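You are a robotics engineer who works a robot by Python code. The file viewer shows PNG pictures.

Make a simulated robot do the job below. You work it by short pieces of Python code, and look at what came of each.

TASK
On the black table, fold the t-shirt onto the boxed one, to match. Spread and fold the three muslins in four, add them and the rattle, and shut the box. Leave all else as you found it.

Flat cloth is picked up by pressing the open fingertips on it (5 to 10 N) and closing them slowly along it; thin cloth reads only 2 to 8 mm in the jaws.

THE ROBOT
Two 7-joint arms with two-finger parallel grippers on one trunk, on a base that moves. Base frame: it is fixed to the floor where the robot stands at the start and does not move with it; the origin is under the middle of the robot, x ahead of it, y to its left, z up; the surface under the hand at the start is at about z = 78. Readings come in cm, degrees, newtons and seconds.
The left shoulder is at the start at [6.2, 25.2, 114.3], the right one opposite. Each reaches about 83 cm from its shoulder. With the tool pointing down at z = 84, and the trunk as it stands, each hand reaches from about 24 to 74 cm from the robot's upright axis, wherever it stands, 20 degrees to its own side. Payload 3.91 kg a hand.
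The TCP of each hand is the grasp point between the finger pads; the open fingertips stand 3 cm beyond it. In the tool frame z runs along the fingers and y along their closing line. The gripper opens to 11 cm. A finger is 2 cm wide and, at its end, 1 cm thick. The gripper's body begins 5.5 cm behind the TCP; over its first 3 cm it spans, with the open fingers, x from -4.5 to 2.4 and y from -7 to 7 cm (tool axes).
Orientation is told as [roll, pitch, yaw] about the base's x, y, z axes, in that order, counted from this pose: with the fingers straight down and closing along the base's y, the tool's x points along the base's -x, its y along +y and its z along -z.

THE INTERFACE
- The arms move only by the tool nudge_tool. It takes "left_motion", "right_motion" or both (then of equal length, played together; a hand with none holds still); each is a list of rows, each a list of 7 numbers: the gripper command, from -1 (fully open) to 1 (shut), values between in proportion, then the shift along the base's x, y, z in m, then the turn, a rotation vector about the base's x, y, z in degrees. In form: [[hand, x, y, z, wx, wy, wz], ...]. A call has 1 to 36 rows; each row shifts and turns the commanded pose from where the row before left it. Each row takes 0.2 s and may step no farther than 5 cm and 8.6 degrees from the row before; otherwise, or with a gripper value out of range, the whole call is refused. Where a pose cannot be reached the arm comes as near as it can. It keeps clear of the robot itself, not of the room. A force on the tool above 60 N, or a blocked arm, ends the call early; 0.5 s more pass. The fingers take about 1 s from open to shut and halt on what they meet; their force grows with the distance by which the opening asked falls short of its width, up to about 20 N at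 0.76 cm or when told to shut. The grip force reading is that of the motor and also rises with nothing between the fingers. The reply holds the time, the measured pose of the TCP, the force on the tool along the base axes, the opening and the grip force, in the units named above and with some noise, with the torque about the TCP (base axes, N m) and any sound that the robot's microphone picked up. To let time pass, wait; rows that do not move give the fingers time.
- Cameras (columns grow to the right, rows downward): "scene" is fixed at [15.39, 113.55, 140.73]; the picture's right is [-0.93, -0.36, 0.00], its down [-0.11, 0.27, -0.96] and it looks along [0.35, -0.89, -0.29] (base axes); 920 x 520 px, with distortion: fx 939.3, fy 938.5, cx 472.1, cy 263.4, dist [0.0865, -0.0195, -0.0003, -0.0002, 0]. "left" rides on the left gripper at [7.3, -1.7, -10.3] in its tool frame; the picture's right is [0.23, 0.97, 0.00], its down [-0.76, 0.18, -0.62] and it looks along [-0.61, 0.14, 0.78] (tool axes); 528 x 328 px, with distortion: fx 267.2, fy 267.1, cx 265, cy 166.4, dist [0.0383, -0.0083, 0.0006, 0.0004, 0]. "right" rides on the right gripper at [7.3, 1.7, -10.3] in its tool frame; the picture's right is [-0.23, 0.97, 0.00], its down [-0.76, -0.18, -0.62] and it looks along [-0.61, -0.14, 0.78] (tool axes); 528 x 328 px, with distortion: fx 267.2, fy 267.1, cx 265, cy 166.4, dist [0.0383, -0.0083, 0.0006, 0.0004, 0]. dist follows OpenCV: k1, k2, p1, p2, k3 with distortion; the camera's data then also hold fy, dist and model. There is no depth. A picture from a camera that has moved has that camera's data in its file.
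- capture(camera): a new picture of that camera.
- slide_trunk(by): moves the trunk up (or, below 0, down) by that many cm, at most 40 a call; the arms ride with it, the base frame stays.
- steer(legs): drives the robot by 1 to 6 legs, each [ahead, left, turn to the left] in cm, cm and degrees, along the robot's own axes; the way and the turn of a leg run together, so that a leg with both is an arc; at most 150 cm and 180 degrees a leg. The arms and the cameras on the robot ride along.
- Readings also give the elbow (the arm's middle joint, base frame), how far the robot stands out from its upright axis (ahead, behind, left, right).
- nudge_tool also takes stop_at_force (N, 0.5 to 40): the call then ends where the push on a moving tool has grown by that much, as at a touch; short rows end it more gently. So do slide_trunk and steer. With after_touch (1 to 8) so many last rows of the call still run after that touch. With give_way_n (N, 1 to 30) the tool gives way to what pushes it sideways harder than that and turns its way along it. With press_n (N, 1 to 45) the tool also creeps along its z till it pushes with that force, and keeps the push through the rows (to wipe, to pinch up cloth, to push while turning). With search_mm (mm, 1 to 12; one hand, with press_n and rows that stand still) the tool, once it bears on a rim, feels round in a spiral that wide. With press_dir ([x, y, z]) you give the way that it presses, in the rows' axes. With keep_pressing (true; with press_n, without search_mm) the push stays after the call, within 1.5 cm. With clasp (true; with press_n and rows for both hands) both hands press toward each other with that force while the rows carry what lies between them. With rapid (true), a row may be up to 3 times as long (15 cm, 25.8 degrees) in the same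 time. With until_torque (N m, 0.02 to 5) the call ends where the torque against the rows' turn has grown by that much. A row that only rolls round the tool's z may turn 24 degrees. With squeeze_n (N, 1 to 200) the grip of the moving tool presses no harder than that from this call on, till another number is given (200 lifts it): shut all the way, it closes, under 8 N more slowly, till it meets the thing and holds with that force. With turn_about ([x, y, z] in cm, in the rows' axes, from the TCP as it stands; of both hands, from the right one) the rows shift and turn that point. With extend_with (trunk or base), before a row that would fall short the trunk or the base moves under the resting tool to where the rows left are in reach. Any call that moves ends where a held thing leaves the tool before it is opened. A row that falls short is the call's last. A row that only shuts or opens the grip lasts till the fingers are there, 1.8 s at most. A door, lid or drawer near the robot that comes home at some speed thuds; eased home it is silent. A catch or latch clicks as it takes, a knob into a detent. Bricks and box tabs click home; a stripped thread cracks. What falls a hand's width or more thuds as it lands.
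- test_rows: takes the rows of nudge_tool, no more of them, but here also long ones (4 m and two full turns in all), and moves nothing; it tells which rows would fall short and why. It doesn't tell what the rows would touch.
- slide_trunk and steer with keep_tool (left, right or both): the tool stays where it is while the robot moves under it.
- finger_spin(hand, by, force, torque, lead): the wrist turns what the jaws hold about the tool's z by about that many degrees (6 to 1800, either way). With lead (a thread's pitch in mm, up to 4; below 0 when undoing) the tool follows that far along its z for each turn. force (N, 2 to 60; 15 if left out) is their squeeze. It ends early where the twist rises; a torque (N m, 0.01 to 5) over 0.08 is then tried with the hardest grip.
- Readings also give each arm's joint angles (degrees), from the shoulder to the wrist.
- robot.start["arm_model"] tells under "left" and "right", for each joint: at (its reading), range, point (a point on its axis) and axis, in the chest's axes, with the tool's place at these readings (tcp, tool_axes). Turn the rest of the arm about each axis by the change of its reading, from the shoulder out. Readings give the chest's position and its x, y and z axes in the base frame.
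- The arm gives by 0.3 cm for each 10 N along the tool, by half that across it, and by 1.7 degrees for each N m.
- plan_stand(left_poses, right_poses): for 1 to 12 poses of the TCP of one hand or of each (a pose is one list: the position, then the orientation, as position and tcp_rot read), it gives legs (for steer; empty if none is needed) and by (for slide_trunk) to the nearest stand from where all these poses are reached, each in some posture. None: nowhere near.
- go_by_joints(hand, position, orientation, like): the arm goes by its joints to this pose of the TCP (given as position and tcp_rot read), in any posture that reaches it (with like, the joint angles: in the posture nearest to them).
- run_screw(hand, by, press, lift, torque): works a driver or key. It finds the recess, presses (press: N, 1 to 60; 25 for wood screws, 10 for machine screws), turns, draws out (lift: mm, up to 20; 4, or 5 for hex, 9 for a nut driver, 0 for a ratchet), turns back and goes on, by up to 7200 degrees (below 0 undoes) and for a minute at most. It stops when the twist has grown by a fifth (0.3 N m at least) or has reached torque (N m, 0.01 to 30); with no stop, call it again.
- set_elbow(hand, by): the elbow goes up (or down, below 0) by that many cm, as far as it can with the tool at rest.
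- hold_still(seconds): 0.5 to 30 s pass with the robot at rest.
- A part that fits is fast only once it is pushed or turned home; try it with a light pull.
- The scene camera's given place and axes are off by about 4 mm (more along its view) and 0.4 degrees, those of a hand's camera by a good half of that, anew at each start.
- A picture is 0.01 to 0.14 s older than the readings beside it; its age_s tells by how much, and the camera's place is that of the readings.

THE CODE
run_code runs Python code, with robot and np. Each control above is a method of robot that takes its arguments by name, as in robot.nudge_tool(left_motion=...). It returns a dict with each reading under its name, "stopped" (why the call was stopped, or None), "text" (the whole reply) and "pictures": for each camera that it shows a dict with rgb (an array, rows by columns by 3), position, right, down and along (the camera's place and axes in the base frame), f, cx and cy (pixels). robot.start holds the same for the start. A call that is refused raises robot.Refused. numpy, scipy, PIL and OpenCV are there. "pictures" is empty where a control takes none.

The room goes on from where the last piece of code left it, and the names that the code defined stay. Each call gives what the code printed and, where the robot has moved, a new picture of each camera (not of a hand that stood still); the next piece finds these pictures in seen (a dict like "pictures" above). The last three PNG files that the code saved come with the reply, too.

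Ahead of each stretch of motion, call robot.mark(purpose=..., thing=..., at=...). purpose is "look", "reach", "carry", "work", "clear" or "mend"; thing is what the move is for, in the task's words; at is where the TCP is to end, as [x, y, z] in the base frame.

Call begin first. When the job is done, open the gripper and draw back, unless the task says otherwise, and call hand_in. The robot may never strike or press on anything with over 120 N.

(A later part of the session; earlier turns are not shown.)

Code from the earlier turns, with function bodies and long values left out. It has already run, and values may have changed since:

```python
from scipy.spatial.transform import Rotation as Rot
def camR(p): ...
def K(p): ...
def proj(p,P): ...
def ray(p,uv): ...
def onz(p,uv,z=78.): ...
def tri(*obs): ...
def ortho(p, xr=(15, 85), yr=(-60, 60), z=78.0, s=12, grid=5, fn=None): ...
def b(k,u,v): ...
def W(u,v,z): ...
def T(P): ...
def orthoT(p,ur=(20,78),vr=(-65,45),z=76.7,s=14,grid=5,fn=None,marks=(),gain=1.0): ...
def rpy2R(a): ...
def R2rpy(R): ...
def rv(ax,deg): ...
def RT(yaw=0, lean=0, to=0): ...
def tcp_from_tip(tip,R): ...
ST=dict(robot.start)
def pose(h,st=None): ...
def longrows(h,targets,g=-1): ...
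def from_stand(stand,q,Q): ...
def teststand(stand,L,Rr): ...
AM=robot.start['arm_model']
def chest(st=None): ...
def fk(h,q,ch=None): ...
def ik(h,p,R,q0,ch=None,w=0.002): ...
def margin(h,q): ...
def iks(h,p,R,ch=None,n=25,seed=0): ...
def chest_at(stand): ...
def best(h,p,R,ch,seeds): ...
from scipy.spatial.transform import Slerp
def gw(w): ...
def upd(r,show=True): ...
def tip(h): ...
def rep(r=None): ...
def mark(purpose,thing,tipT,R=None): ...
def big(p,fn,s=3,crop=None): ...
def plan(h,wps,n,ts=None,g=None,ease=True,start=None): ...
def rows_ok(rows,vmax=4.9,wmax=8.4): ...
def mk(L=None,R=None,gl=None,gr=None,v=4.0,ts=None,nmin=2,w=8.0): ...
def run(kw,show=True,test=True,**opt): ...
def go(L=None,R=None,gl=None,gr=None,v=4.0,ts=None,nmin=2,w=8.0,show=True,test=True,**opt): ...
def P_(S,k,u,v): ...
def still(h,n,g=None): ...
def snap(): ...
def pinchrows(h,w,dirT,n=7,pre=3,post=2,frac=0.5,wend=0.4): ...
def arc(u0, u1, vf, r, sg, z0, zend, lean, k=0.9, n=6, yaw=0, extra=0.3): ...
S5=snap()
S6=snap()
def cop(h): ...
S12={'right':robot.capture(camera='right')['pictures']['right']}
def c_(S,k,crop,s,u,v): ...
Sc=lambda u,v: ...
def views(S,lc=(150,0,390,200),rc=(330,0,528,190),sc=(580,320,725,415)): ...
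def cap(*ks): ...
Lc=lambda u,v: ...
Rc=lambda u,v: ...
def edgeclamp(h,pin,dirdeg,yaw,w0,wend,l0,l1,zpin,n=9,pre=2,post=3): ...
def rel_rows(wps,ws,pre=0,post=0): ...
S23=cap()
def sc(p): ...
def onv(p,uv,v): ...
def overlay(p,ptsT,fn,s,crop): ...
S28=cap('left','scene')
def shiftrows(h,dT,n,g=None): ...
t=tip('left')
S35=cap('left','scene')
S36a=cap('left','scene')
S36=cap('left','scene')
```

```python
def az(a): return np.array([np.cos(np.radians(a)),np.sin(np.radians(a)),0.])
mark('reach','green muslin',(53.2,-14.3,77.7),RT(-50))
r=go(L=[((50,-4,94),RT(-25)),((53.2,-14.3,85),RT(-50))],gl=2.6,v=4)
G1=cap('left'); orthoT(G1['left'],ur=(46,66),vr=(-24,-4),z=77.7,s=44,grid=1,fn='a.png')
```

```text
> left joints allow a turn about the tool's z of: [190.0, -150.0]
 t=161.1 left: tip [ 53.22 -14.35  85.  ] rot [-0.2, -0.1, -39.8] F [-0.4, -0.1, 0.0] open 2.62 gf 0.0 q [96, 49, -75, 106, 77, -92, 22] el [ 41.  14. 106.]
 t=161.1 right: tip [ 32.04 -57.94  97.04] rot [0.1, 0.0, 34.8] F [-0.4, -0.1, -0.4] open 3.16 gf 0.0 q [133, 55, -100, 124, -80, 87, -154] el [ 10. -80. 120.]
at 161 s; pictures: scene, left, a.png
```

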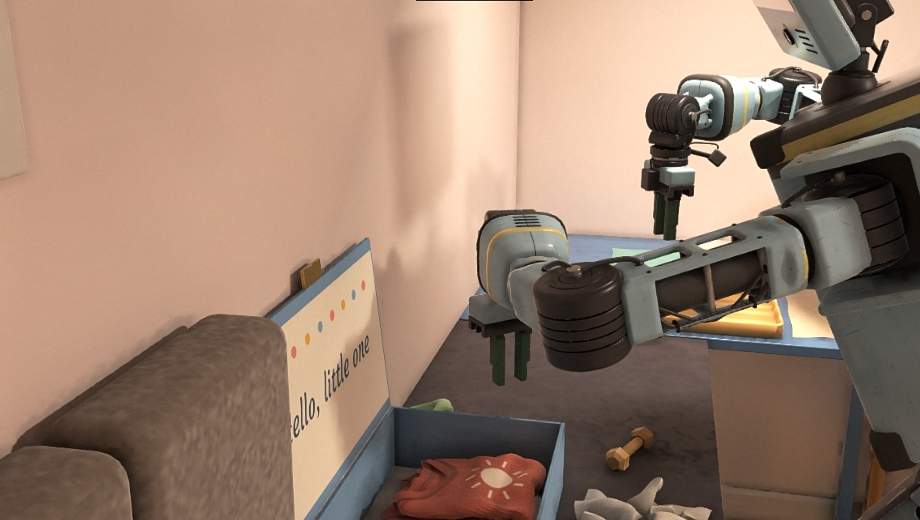

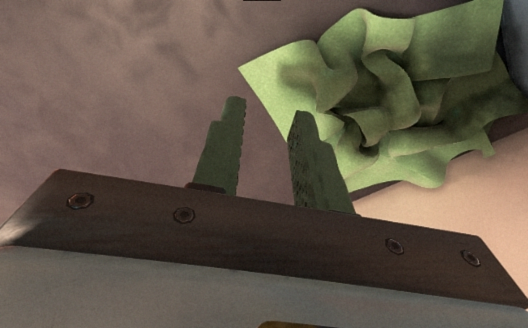

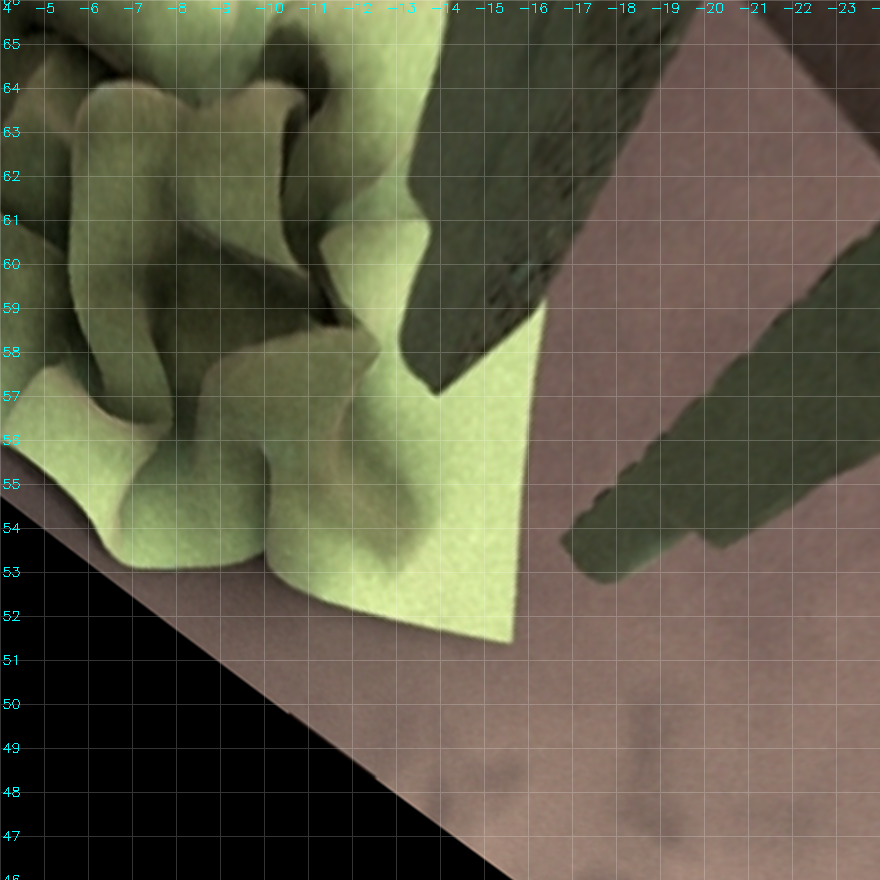

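```python
S=cap()
rep()
big(S['scene'],'a.png',s=2); big(S['left'],'b.png',s=2); big(S['right'],'c.png',s=2)
```

```text
t=161.1 left: tip [ 53.22 -14.35  85.  ] rot [-0.2, -0.1, -39.8] F [-0.4, -0.1, 0.0] open 2.62 gf 0.0 q [96, 49, -75, 106, 77, -92, 22] el [ 41.  14. 106.]
 t=161.1 right: tip [ 32.04 -57.94  97.04] rot [0.1, 0.0, 34.8] F [-0.4, -0.1, -0.4] open 3.16 gf 0.0 q [133, 55, -100, 124, -80, 87, -154] el [ 10. -80. 120.]
at 161 s; pictures: a.png, b.png, c.png
```

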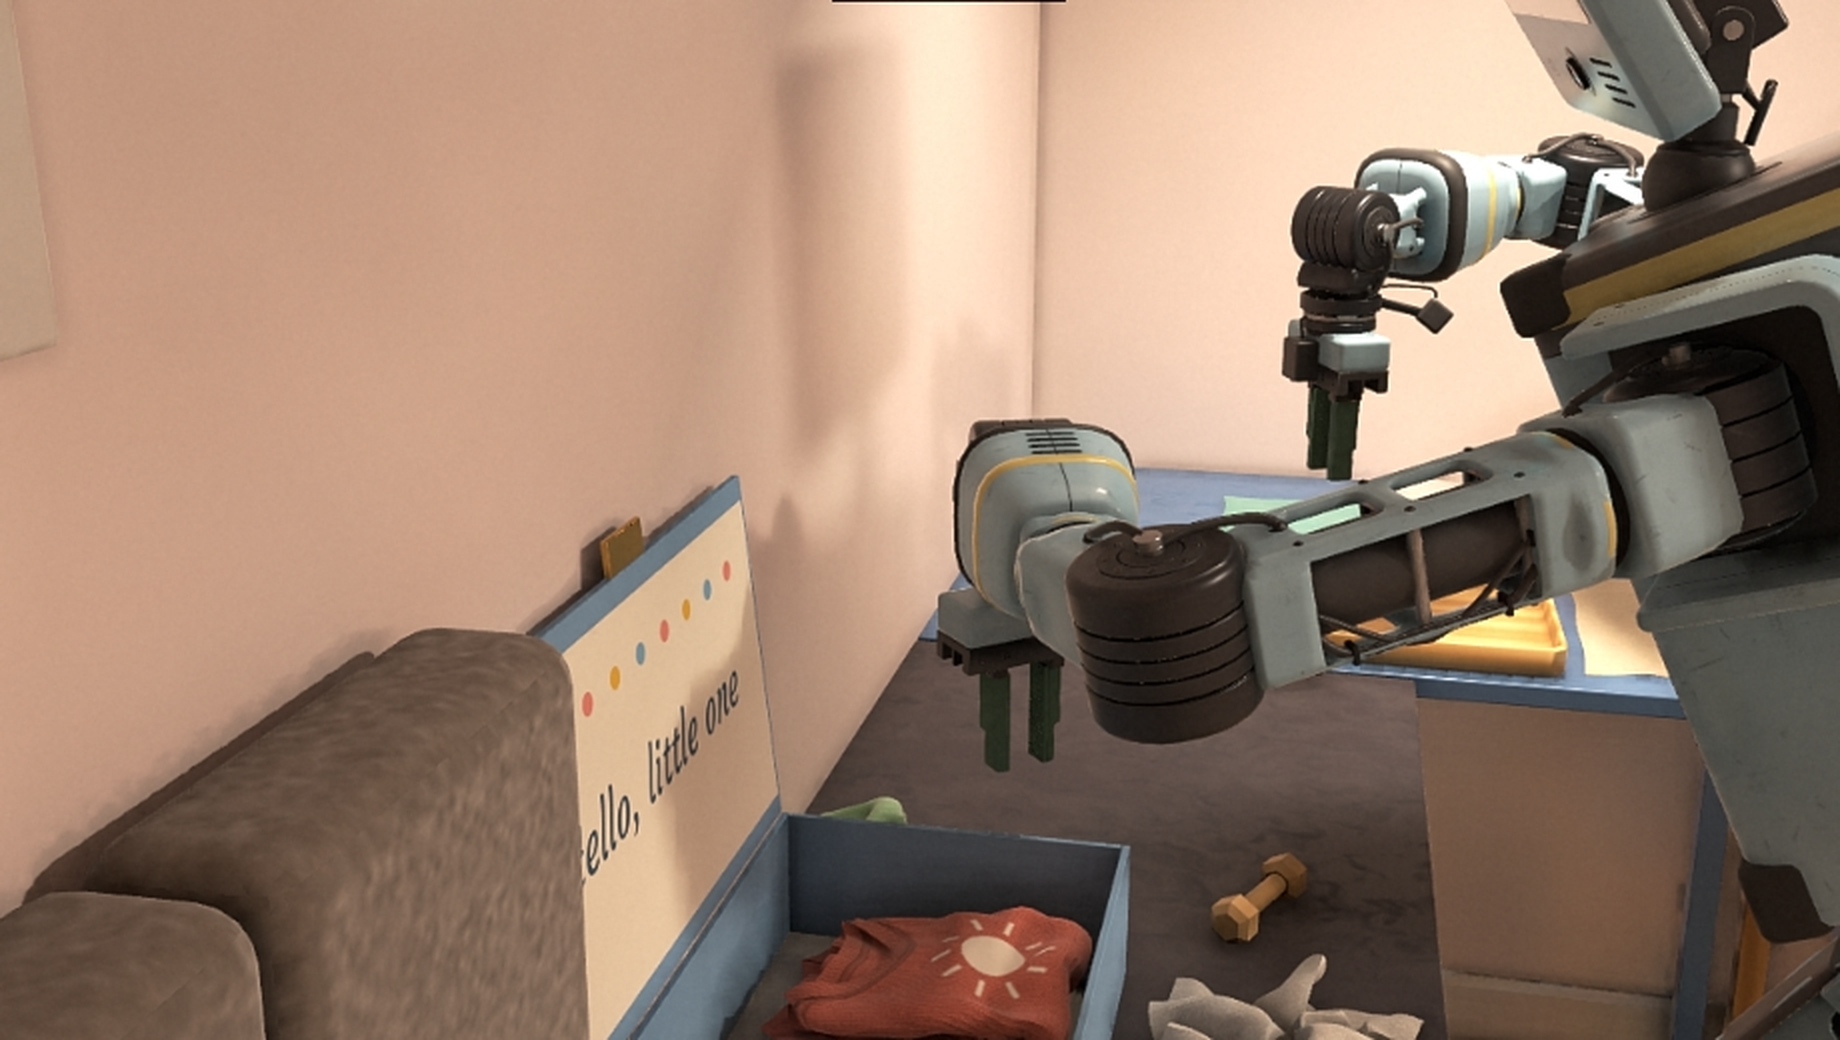

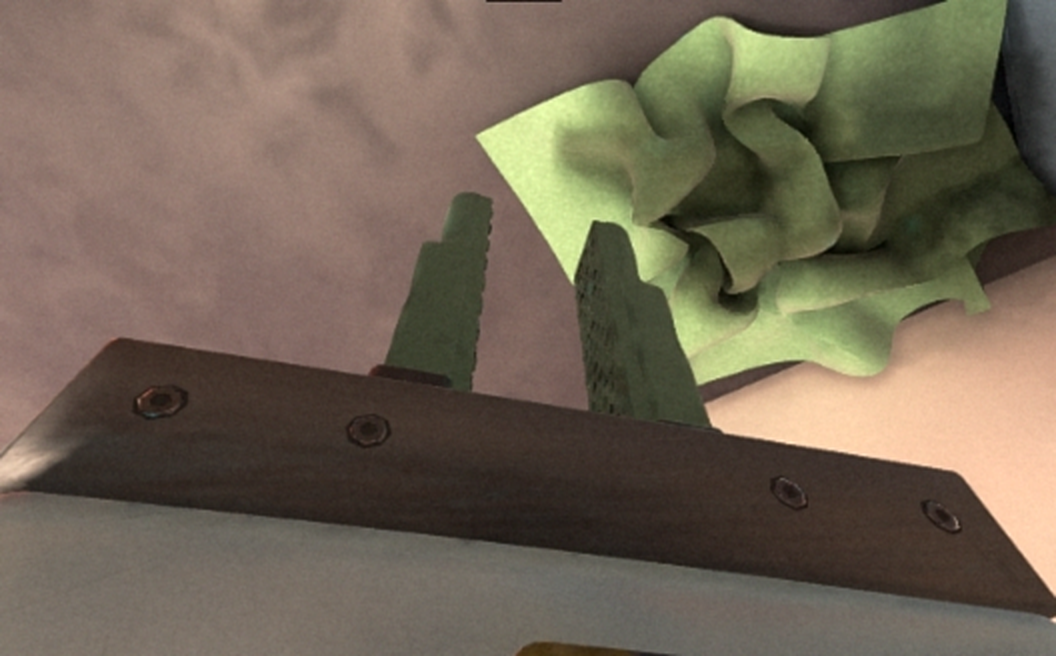

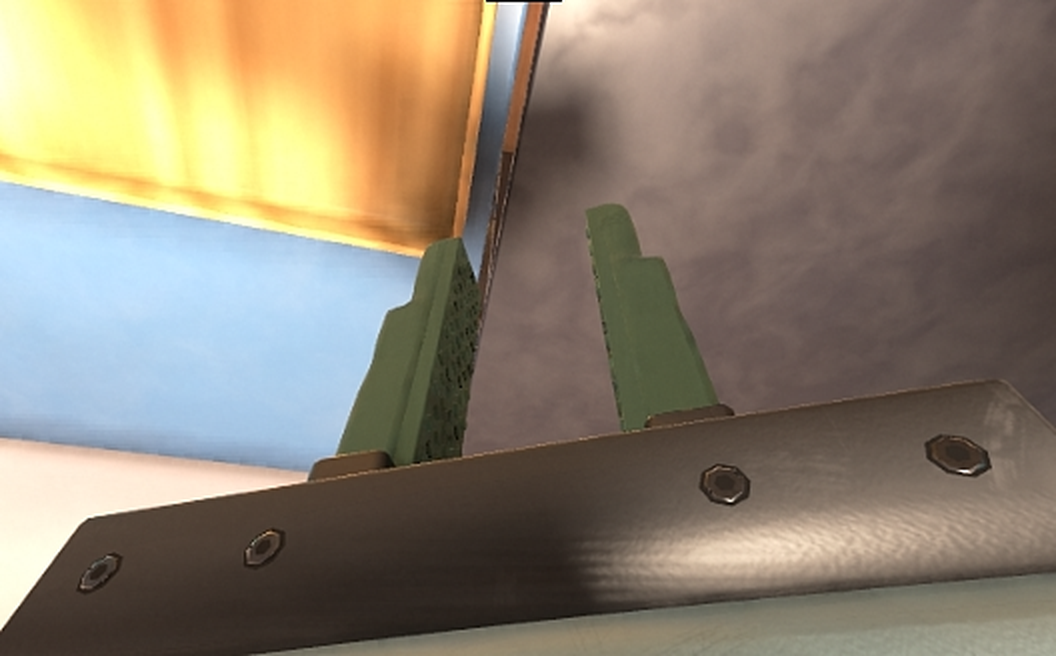

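```python
G1=S
orthoT(S['left'],ur=(45,75),vr=(-25,5),z=77.7,s=30,fn='a.png',marks=[(51.4,-15.65),(53.35,-14.05)])
orthoT(sc(S['scene']),ur=(20,75),vr=(-60,45),z=77.7,s=12,fn='b.png')
print(ST['text'])
```

```text
time: 161.1
left_position: [54.91, -4.88, 88.0]
left_tcp_rot: [-0.2, -0.1, -39.8]
left_force: [-0.4, -0.1, 0.0]
left_moment: [0.01, -0.06, 0.0]
left_opening: 2.62
left_gripper_force: 0.0
left_joint angles: [95.5, 48.7, -75.4, 106.1, 76.8, -92.3, 22.5]
left_elbow: [38.09, 21.1, 106.41]
right_position: [41.62, -51.5, 100.04]
right_tcp_rot: [0.1, 0.0, 34.8]
right_force: [-0.4, -0.1, -0.4]
right_moment: [0.02, -0.04, 0.0]
right_opening: 3.16
right_gripper_force: 0.0
right_joint angles: [133.0, 54.8, -100.5, 123.8, -80.2, 87.3, -153.9]
right_elbow: [24.09, -76.98, 119.89]
left joints allow a turn about the tool's z of: [190.0, -150.0]
trunk travel left (down, up): [-40.6, 10.8]
robot x, y, heading: [3.26, -23.18, -7.1]
stands out: [54.0, 29.0, 56.0, 58.0]
chest position: [7.78, -23.89, 115.13]
chest axes: [[0.8902, -0.1079, -0.4426], [0.1202, 0.9927, -0.0001], [0.4394, -0.0532, 0.8967]]
at 161 s; pictures: a.png, b.png
```

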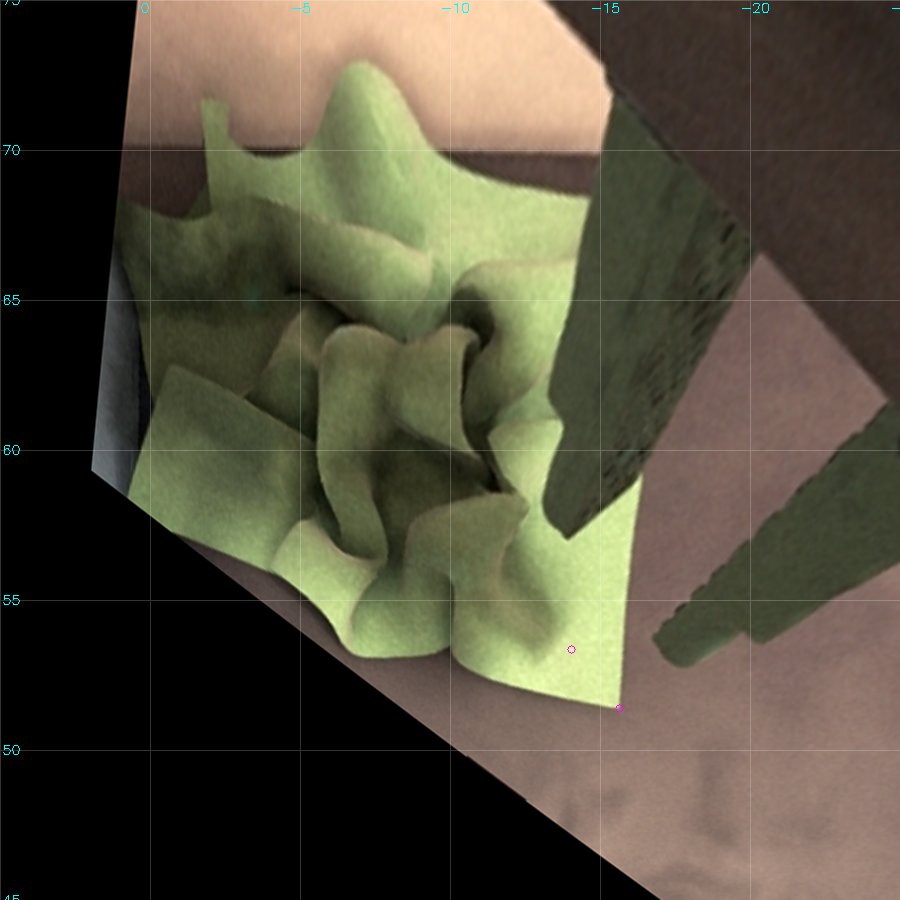

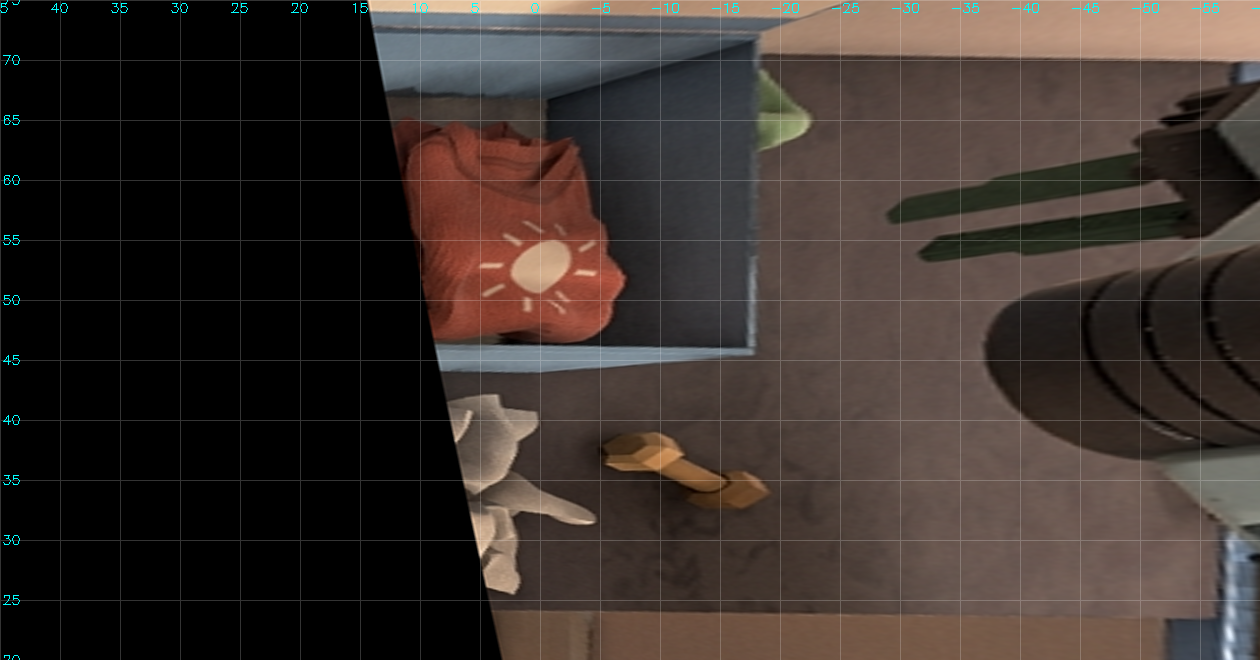

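```python
mark('reach','green muslin',(54.2,-13.3,77.6),RT(-50))
go(L=[((53.35,-14.05,78.5),RT(-50))],v=2.5,nmin=4)
run({'left_motion':pinchrows('left',2.6,az(40),pre=6)},test=False,press_n=8)
print(cop('left'))
```

```text
> left joints allow a turn about the tool's z of: [190.0, -170.0]
 t=162.2 left: tip [ 53.29 -14.06  78.48] rot [0.3, 0.2, -39.9] F [-0.2, 0.0, 0.1] open 2.62 gf 0.1 q [89, 47, -78, 102, 70, -86, 21] el [ 40.  14. 104.]
 t=162.2 right: tip [ 32.05 -57.97  97.02] rot [0.1, 0.0, 34.8] F [-0.4, 0.0, -0.4] open 3.16 gf 0.1 q [133, 55, -100, 124, -80, 87, -154] el [ 10. -80. 120.]
  > left joints allow a turn about the tool's z of: [190.0, -160.0]
 t=165.5 left: tip [ 54.14 -13.53  77.63] rot [0.1, -0.2, -40.4] F [-1.8, -1.5, 8.0] open 0.0 gf 16.1 q [89, 48, -78, 100, 70, -85, 18] el [ 40.  14. 103.]
 t=165.5 right: tip [ 31.99 -57.97  97.03] rot [0.1, 0.0, 34.8] F [-0.3, -0.1, -0.4] open 3.16 gf 0.1 q [133, 55, -100, 124, -80, 87, -154] el [ 10. -80. 120.]
(array([0.11, 0.43]), array([-2. , -1.2,  8. ]), array([ 3.4, -0.9,  2. ]))
at 166 s; pictures: scene, left
```

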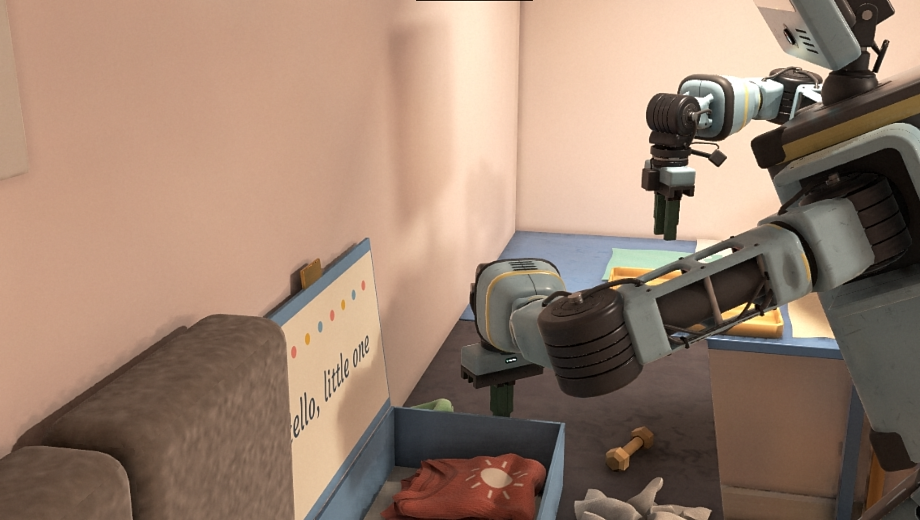

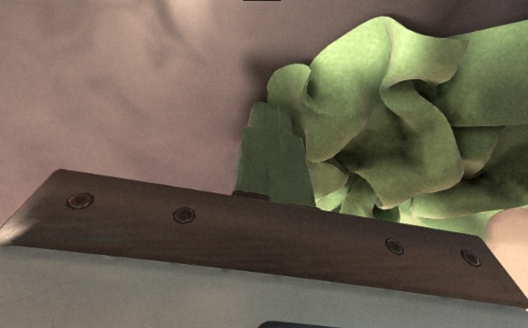

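```python
S=cap('left','right')
big(S['left'],'a.png',s=6,crop=(200,20,380,220))
orthoT(S['left'],ur=(45,75),vr=(-25,5),z=77.7,s=30,fn='b.png',marks=[(51.4,-15.65),(54.14,-13.53)])
print(ST['left_opening'],ST['left_gripper_force'])
```

```text
0.0 16.1
at 166 s; pictures: a.png, b.png
```

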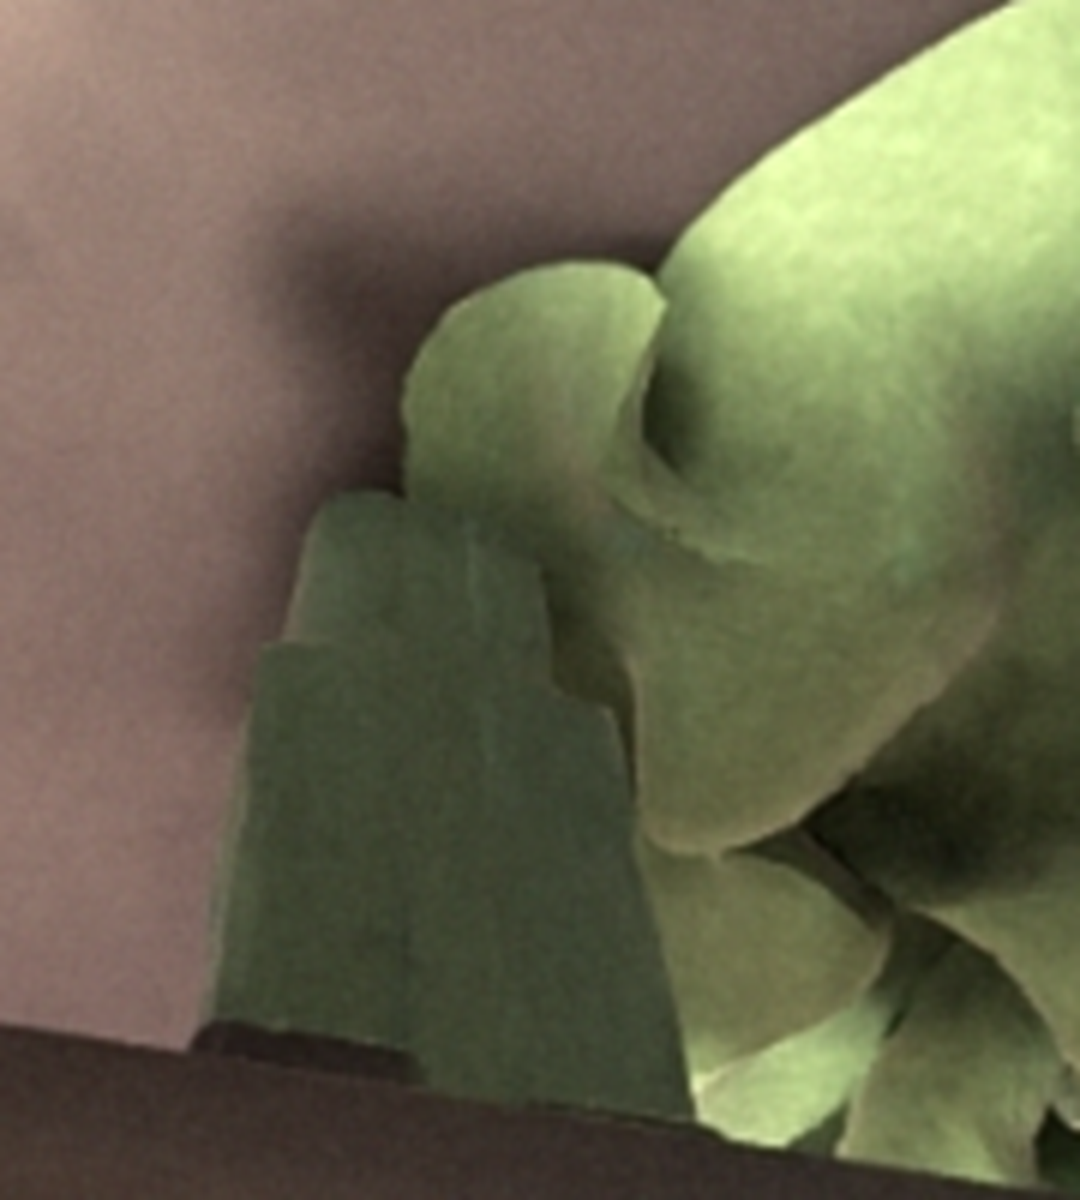

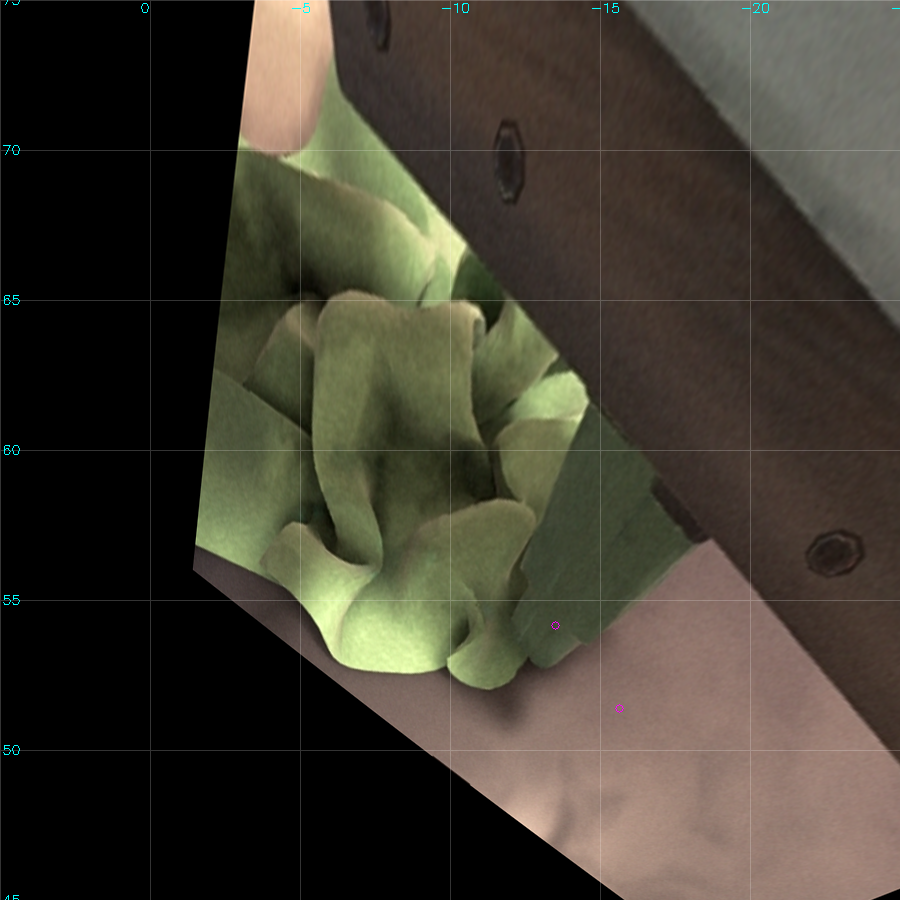

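```python
mark('carry','green muslin',(53.4,-14.2,81),RT(-50))
go(L=[((53.4,-14.2,81),RT(-50))],v=2,nmin=3)
S=cap('left')
big(S['left'],'a.png',s=6,crop=(200,20,380,220))
orthoT(S['left'],ur=(45,65),vr=(-22,-2),z=77.7,s=45,grid=1,fn='b.png',marks=[(51.4,-15.65),(54.14,-13.53)])
```

```text
> left joints allow a turn about the tool's z of: [190.0, -160.0]
 t=166.5 left: tip [ 53.32 -14.03  80.68] rot [0.2, -0.1, -39.8] F [-0.3, 0.1, 0.0] open 0.0 gf 15.7 q [91, 48, -76, 104, 72, -89, 21] el [ 41.  14. 104.]
 t=166.5 right: tip [ 32.05 -57.95  97.04] rot [0.1, 0.0, 34.8] F [-0.3, -0.1, -0.5] open 3.16 gf 0.0 q [133, 55, -100, 124, -80, 87, -154] el [ 10. -80. 120.]
at 167 s; pictures: scene, left, a.png, b.png
```

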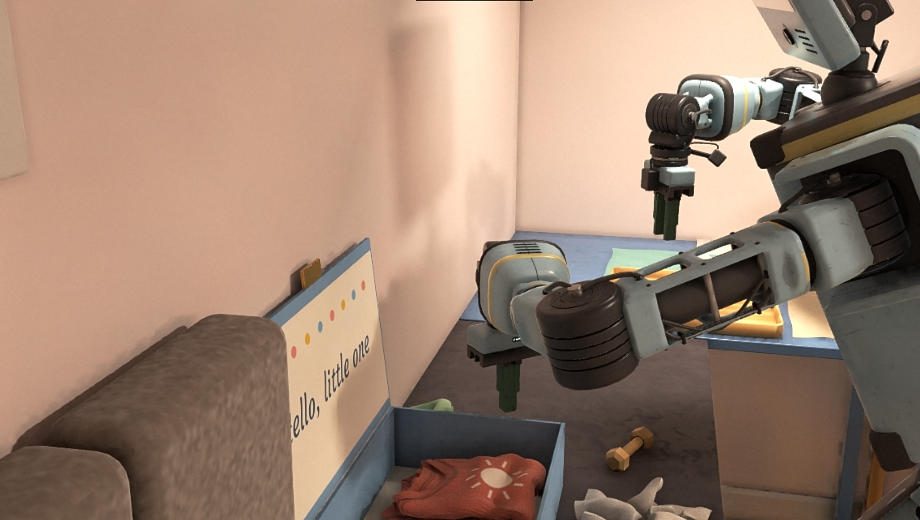

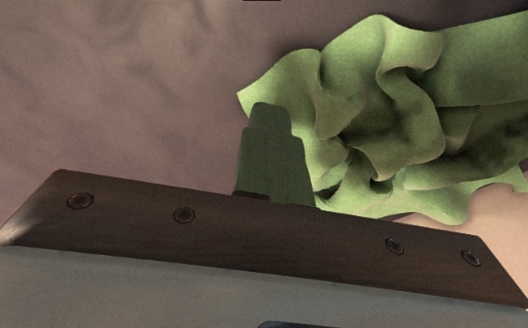

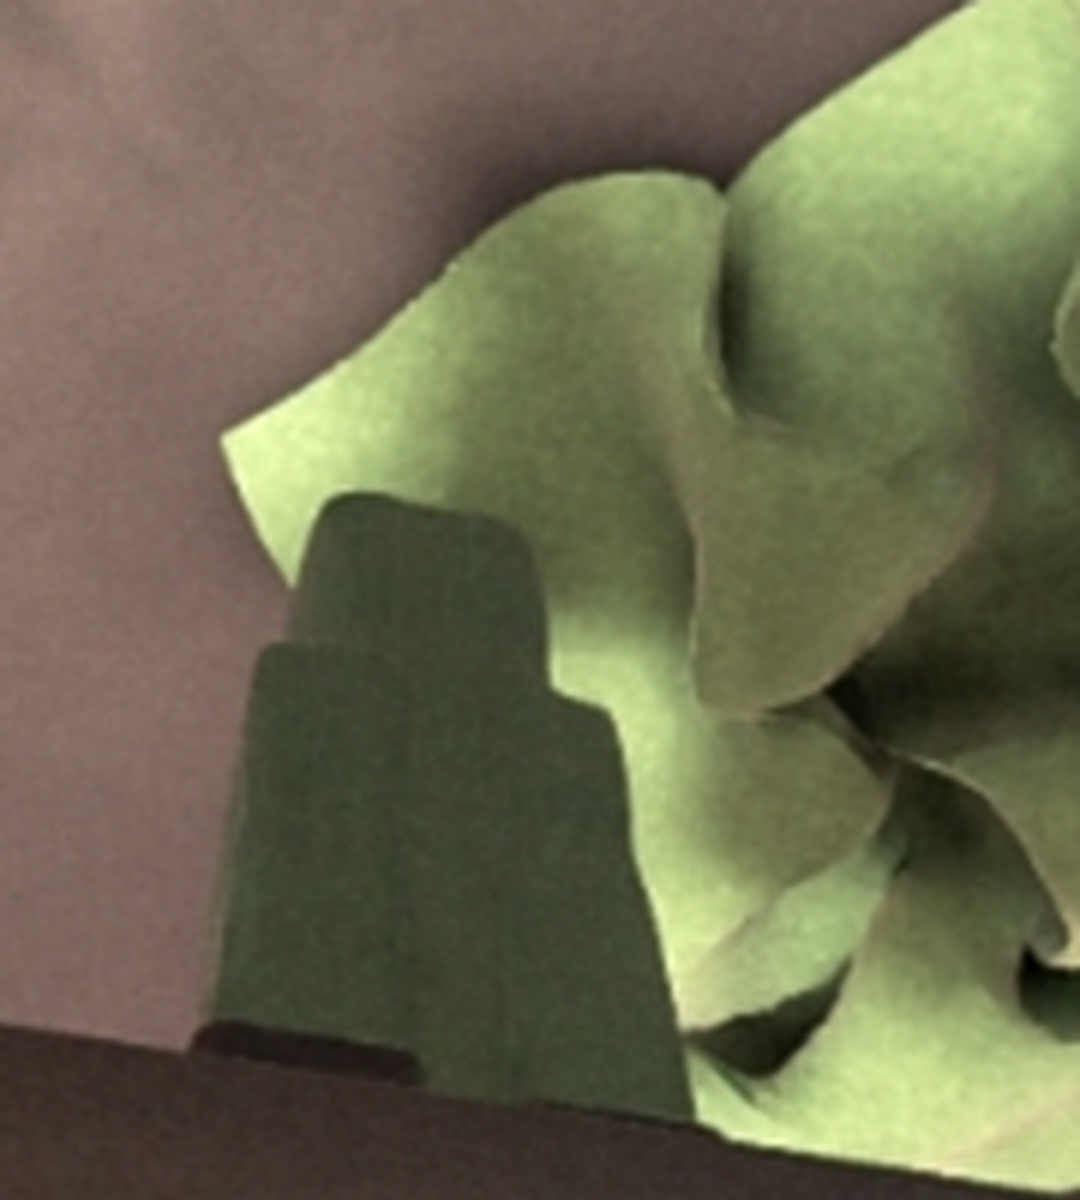

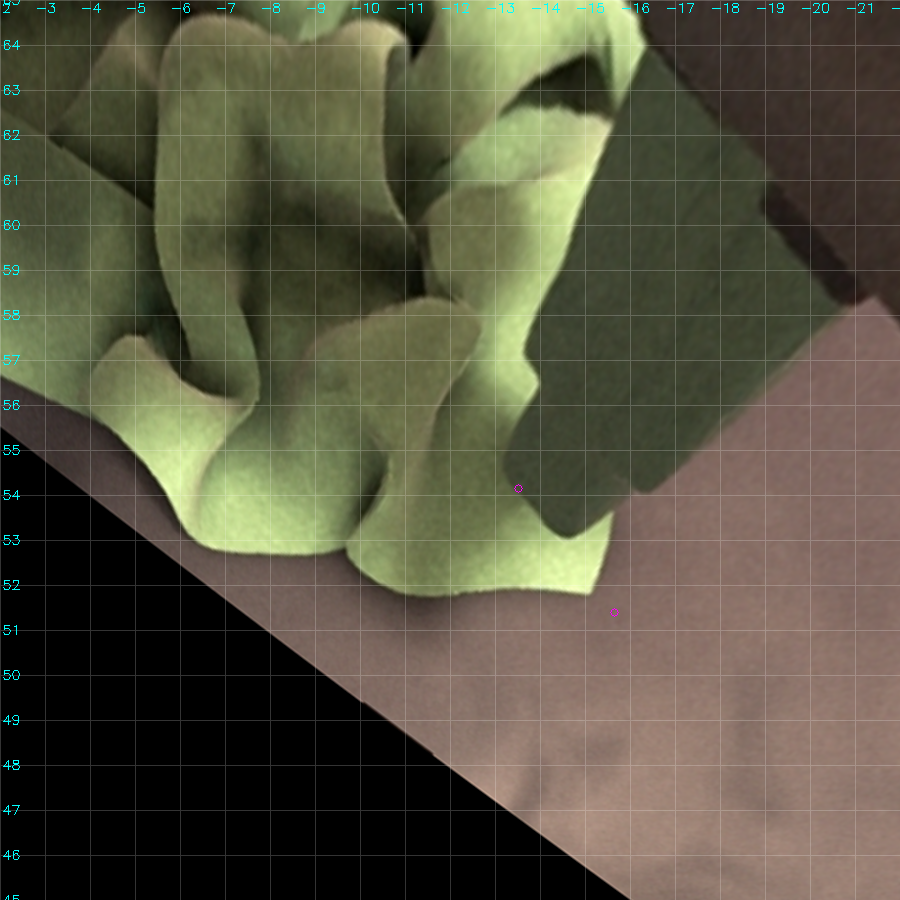

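```python
G2=cap('left')['left']
F0={'left':(np.array(ST['left_force']),np.array(ST['left_moment']))}
print(F0)
def chain(h,wps,ch,q0,n=6):
    q=np.array(q0,float); out=[]
    prev=None
    for p,R in wps:
        if prev is None: seq=[(np.array(p,float),R)]
        else:
            sl=Slerp([0,1],Rot.from_matrix([prev[1],R])); seq=[(prev[0]+(np.array(p)-prev[0])*f,sl(f).as_matrix()) for f in np.arange(1,n+1)/n]
        em=0
        for pp,RR in seq:
            q,e=ik(h,tcp_from_tip(W(*pp),RR),RR,q,ch); em=max(em,e)
        P=fk(h,q,ch)[2]
        print(h,np.round(p,1),'err %.2f'%em,'marg',round(margin(h,q).min()),'j',int(margin(h,q).argmin())+1,np.round(q).astype(int),'el',T(P[3]).round(0))
        prev=(np.array(p,float),R)
    return q
for hd in (5,10):
    ch=chest_at((-0.8,-23.4,hd)); print('heading',hd)
    chain('right',[((38,-48,97),RT(40)),((50,-25,90),RT(-30)),((54.5,-14.3,86),RT(-95)),((54.5,-14.3,78.3),RT(-95)),((47,-44,81),RT(-100)),((31,-45,105),RT(-90)),((38,-45,95),RT(-90)),((55,-45,80),RT(-90)),((42,-45,90),RT(-90)),((31,-45,78.5),RT(-90))],ch,ST['right_joint angles'])
    chain('left',[((49,1,81),RT(-33)),((47,10,98),RT(-90)),((53,-19,78),RT(-105)),((31,-19,105),RT(-90)),((38,-19,95),RT(-90)),((55,-19,80),RT(-90)),((42,-19,90),RT(-90)),((31,-19,78),RT(-90)),((36,-32,78),RT(0)),((36,-32,100),RT(0)),((55,35,100),RT(0)),((55,21,80),RT(0))],ch,ST['left_joint angles'])
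print(AM['right']['range'])
```

```text
{'left': (array([-0.3,  0.1,  0. ]), array([-0.01, -0.03,  0.01]))}
heading 5
right [ 38 -48  97] err 0.00 marg 19 j 7 [ 133   51 -100  125  -80   87 -153] el [ 23. -75. 120.]
right [ 50 -25  90] err 0.00 marg 28 j 2 [ 123    5 -103   81  -81   79  -81] el [ 36. -52. 118.]
right [ 54.5 -14.3  86. ] err 0.00 marg 2 j 2 [ 115  -21 -106   40  -78   79  -31] el [ 34. -37. 113.]
right [ 54.5 -14.3  78.3] err 0.18 marg 0 j 2 [ 100  -23  -90   31 -103   80  -35] el [ 33. -36. 106.]
right [ 47 -44  81] err 0.00 marg 31 j 6 [ 102   37  -90  101 -103   84  -20] el [ 29. -69. 107.]
right [ 31 -45 105] err 0.00 marg 10 j 4 [125  49 -73 134 -68 103  -7] el [ 25. -74. 119.]
right [ 38 -45  95] err 0.00 marg 19 j 6 [114  47 -82 125 -88  96 -17] el [ 26. -73. 114.]
right [ 55 -45  80] err 0.00 marg 33 j 6 [ 102   28  -90   79 -101   82  -44] el [ 32. -65. 107.]
right [ 42 -45  90] err 0.00 marg 23 j 6 [109  44 -86 116 -95  92 -23] el [ 27. -72. 111.]
right [ 31.  -45.   78.5] err 0.00 marg 11 j 4 [  95   50  -96  133 -115   83  -10] el [ 23. -74. 105.]
left [49  1 81] err 0.00 marg 28 j 6 [ 89  55 -75 107  73 -87  23] el [ 29.  25. 105.]
left [47 10 98] err 0.00 marg 11 j 6 [ 105   69  -66  112   91 -104  -43] el [ 25.  30. 113.]
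left [ 53 -19  78] err 0.00 marg 27 j 6 [ 94  21 -82  84  69 -88 -39] el [ 38.   8. 102.]
left [ 31 -19 105] err 0.00 marg 4 j 6 [ 116   22  -64  128  107 -111   25] el [ 40.   8. 115.]
left [ 38 -19  95] err 0.00 marg 10 j 6 [ 105   27  -73  122   87 -105    8] el [ 39.  11. 109.]
left [ 55 -19  80] err 0.00 marg 27 j 6 [ 97  20 -82  80  72 -88 -26] el [ 39.   7. 104.]
left [ 42 -19  90] err 0.00 marg 15 j 6 [ 101   28  -78  114   80 -100   -1] el [ 39.  11. 107.]
left [ 31 -19  78] err 0.00 marg 17 j 4 [ 87  28 -91 127  61 -94  13] el [36. 12. 99.]
left [ 36 -32  78] err 0.00 marg 10 j 6 [  77    4  -76  100   52 -105   91] el [34. -2. 94.]
left [ 36 -32 100] err 0.00 marg 0 j 6 [ 105    0  -67  104   84 -115  105] el [ 40.  -4. 109.]
left [ 55  35 100] err 0.00 marg 7 j 6 [ 106   66  -57   59   73 -108   -6] el [ 26.  29. 113.]
left [55 21 80] err 0.00 marg 31 j 6 [ 82  63 -62  80  76 -84  19] el [ 25.  28. 106.]
heading 10
right [ 38 -48  97] err 0.00 marg 15 j 4 [ 134   59 -101  129  -80   88 -151] el [ 24. -76. 120.]
right [ 50 -25  90] err 0.00 marg 36 j 2 [ 123   13 -103   87  -82   79  -77] el [ 38. -53. 118.]
right [ 54.5 -14.3  86. ] err 0.00 marg 12 j 2 [ 117  -11 -106   52  -79   78  -23] el [ 38. -39. 114.]
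right [ 54.5 -14.3  78.3] err 0.00 marg 9 j 2 [ 109  -14 -110   45  -82   72  -26] el [ 37. -38. 109.]
right [ 47 -44  81] err 0.00 marg 29 j 3 [ 123   40 -118  106  -92   65  -15] el [ 33. -68. 116.]
right [ 31 -45 105] err 0.00 marg 6 j 4 [ 154   56 -102  138  -62   88  -11] el [ 22. -75. 127.]
right [ 38 -45  95] err 0.00 marg 15 j 4 [ 140   52 -112  129  -81   79  -16] el [ 27. -73. 122.]
right [ 55 -45  80] err 0.00 marg 32 j 3 [ 118   34 -115   85  -86   66  -40] el [ 35. -65. 114.]
right [ 42 -45  90] err 0.00 marg 23 j 4 [ 133   49 -114  121  -86   74  -20] el [ 29. -72. 120.]
right [ 31.  -45.   78.5] err 0.00 marg 7 j 4 [ 119   51 -125  137 -114   67    0] el [ 28. -73. 114.]
left [49  1 81] err 0.00 marg 26 j 6 [ 91  47 -76 102  73 -89  20] el [ 28.  24. 104.]
left [47 10 98] err 0.00 marg 10 j 6 [ 107   60  -68  107   90 -105  -44] el [ 24.  29. 112.]
left [ 53 -19  78] err 0.00 marg 28 j 6 [ 95  14 -83  77  70 -87 -43] el [ 36.   7. 103.]
left [ 31 -19 105] err 0.00 marg 4 j 6 [ 116   16  -64  124  104 -111   20] el [ 38.   9. 115.]
left [ 38 -19  95] err 0.00 marg 10 j 6 [ 106   21  -74  117   86 -105    4] el [ 37.  11. 109.]
left [ 55 -19  80] err 0.00 marg 28 j 6 [ 98  12 -83  73  72 -87 -30] el [ 37.   6. 104.]
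left [ 42 -19  90] err 0.00 marg 15 j 6 [ 102   21  -79  109   80 -100   -4] el [ 37.  11. 107.]
left [ 31 -19  78] err 0.00 marg 21 j 4 [ 88  22 -91 123  62 -94  10] el [34. 12. 99.]
left [ 36 -32  78] err 0.00 marg 11 j 6 [  78   -1  -77   95   52 -104   87] el [32. -2. 94.]
left [ 36 -32 100] err 0.00 marg 0 j 6 [ 106   -5  -67   99   82 -115  100] el [ 38.  -4. 109.]
left [ 55  35 100] err 0.00 marg 8 j 6 [ 111   56  -61   52   72 -107   -8] el [ 26.  28. 114.]
left [55 21 80] err 0.00 marg 28 j 6 [ 86  54 -64  75  73 -87  17] el [ 25.  27. 105.]
[[-66.0, 170.0], [-23.0, 147.0], [-147.0, 147.0], [2.0, 144.0], [-164.0, 164.0], [-115.0, 115.0], [-172.0, 172.0]]
at 167 s; pictures: none, as the robot has not moved
```

```python
mark('mend','green muslin',(54.5,-14.3,87),RT(-95))
go(L=[((53.6,-12.5,88),RT(-70)),((54.7,-5.4,98),RT(-107))],R=[((44,-44,94),RT(-45)),((54.0,-31.2,88),RT(-112))],gl=4.0,gr=4.0,v=4,w=8.3)
upd(robot.steer(legs=[[0,0,17.1]]))
print(ST['robot x, y, heading'])
S=cap(); G3=S
orthoT(S['right'],ur=(45,65),vr=(-25,-5),z=78.3,s=45,grid=1,fn='a.png')
orthoT(S['left'],ur=(40,75),vr=(-25,20),z=77.7,s=24,grid=5,fn='b.png')
```

```text
> left joints allow a turn about the tool's z of: [120.0, -210.0]
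  > right joints allow a turn about the tool's z of: [190.0, -150.0]
 t=170.9 left: tip [54.79 -5.35 98.  ] rot [-0.3, 0.0, -97.0] F [-0.4, -0.1, 0.1] open 4.0 gf 0.0 q [106, 60, -67, 107, 89, -105, -44] el [ 39.  20. 112.]
 t=170.9 right: tip [ 53.98 -31.18  87.92] rot [-0.3, 0.0, -102.0] F [-0.5, -0.2, -0.6] open 3.98 gf 0.1 q [120, -9, -107, 56, -76, 78, -22] el [ 31. -51. 116.]
 t=172.3 left: tip [47.04  9.96 97.97] rot [-0.3, 0.5, -80.0] F [-0.5, -0.2, 0.3] open 4.0 gf 0.0 q [106, 60, -67, 107, 89, -105, -44] el [ 24.  29. 112.]
 t=172.3 right: tip [ 53.86 -14.96  87.96] rot [-0.2, 0.0, -84.9] F [-0.3, -0.2, -0.5] open 3.98 gf 0.0 q [120, -9, -107, 56, -77, 78, -22] el [ 38. -41. 116.]
[3.36, -23.38, 10.1]
at 172 s; pictures: scene, right, left, a.png, b.png
```

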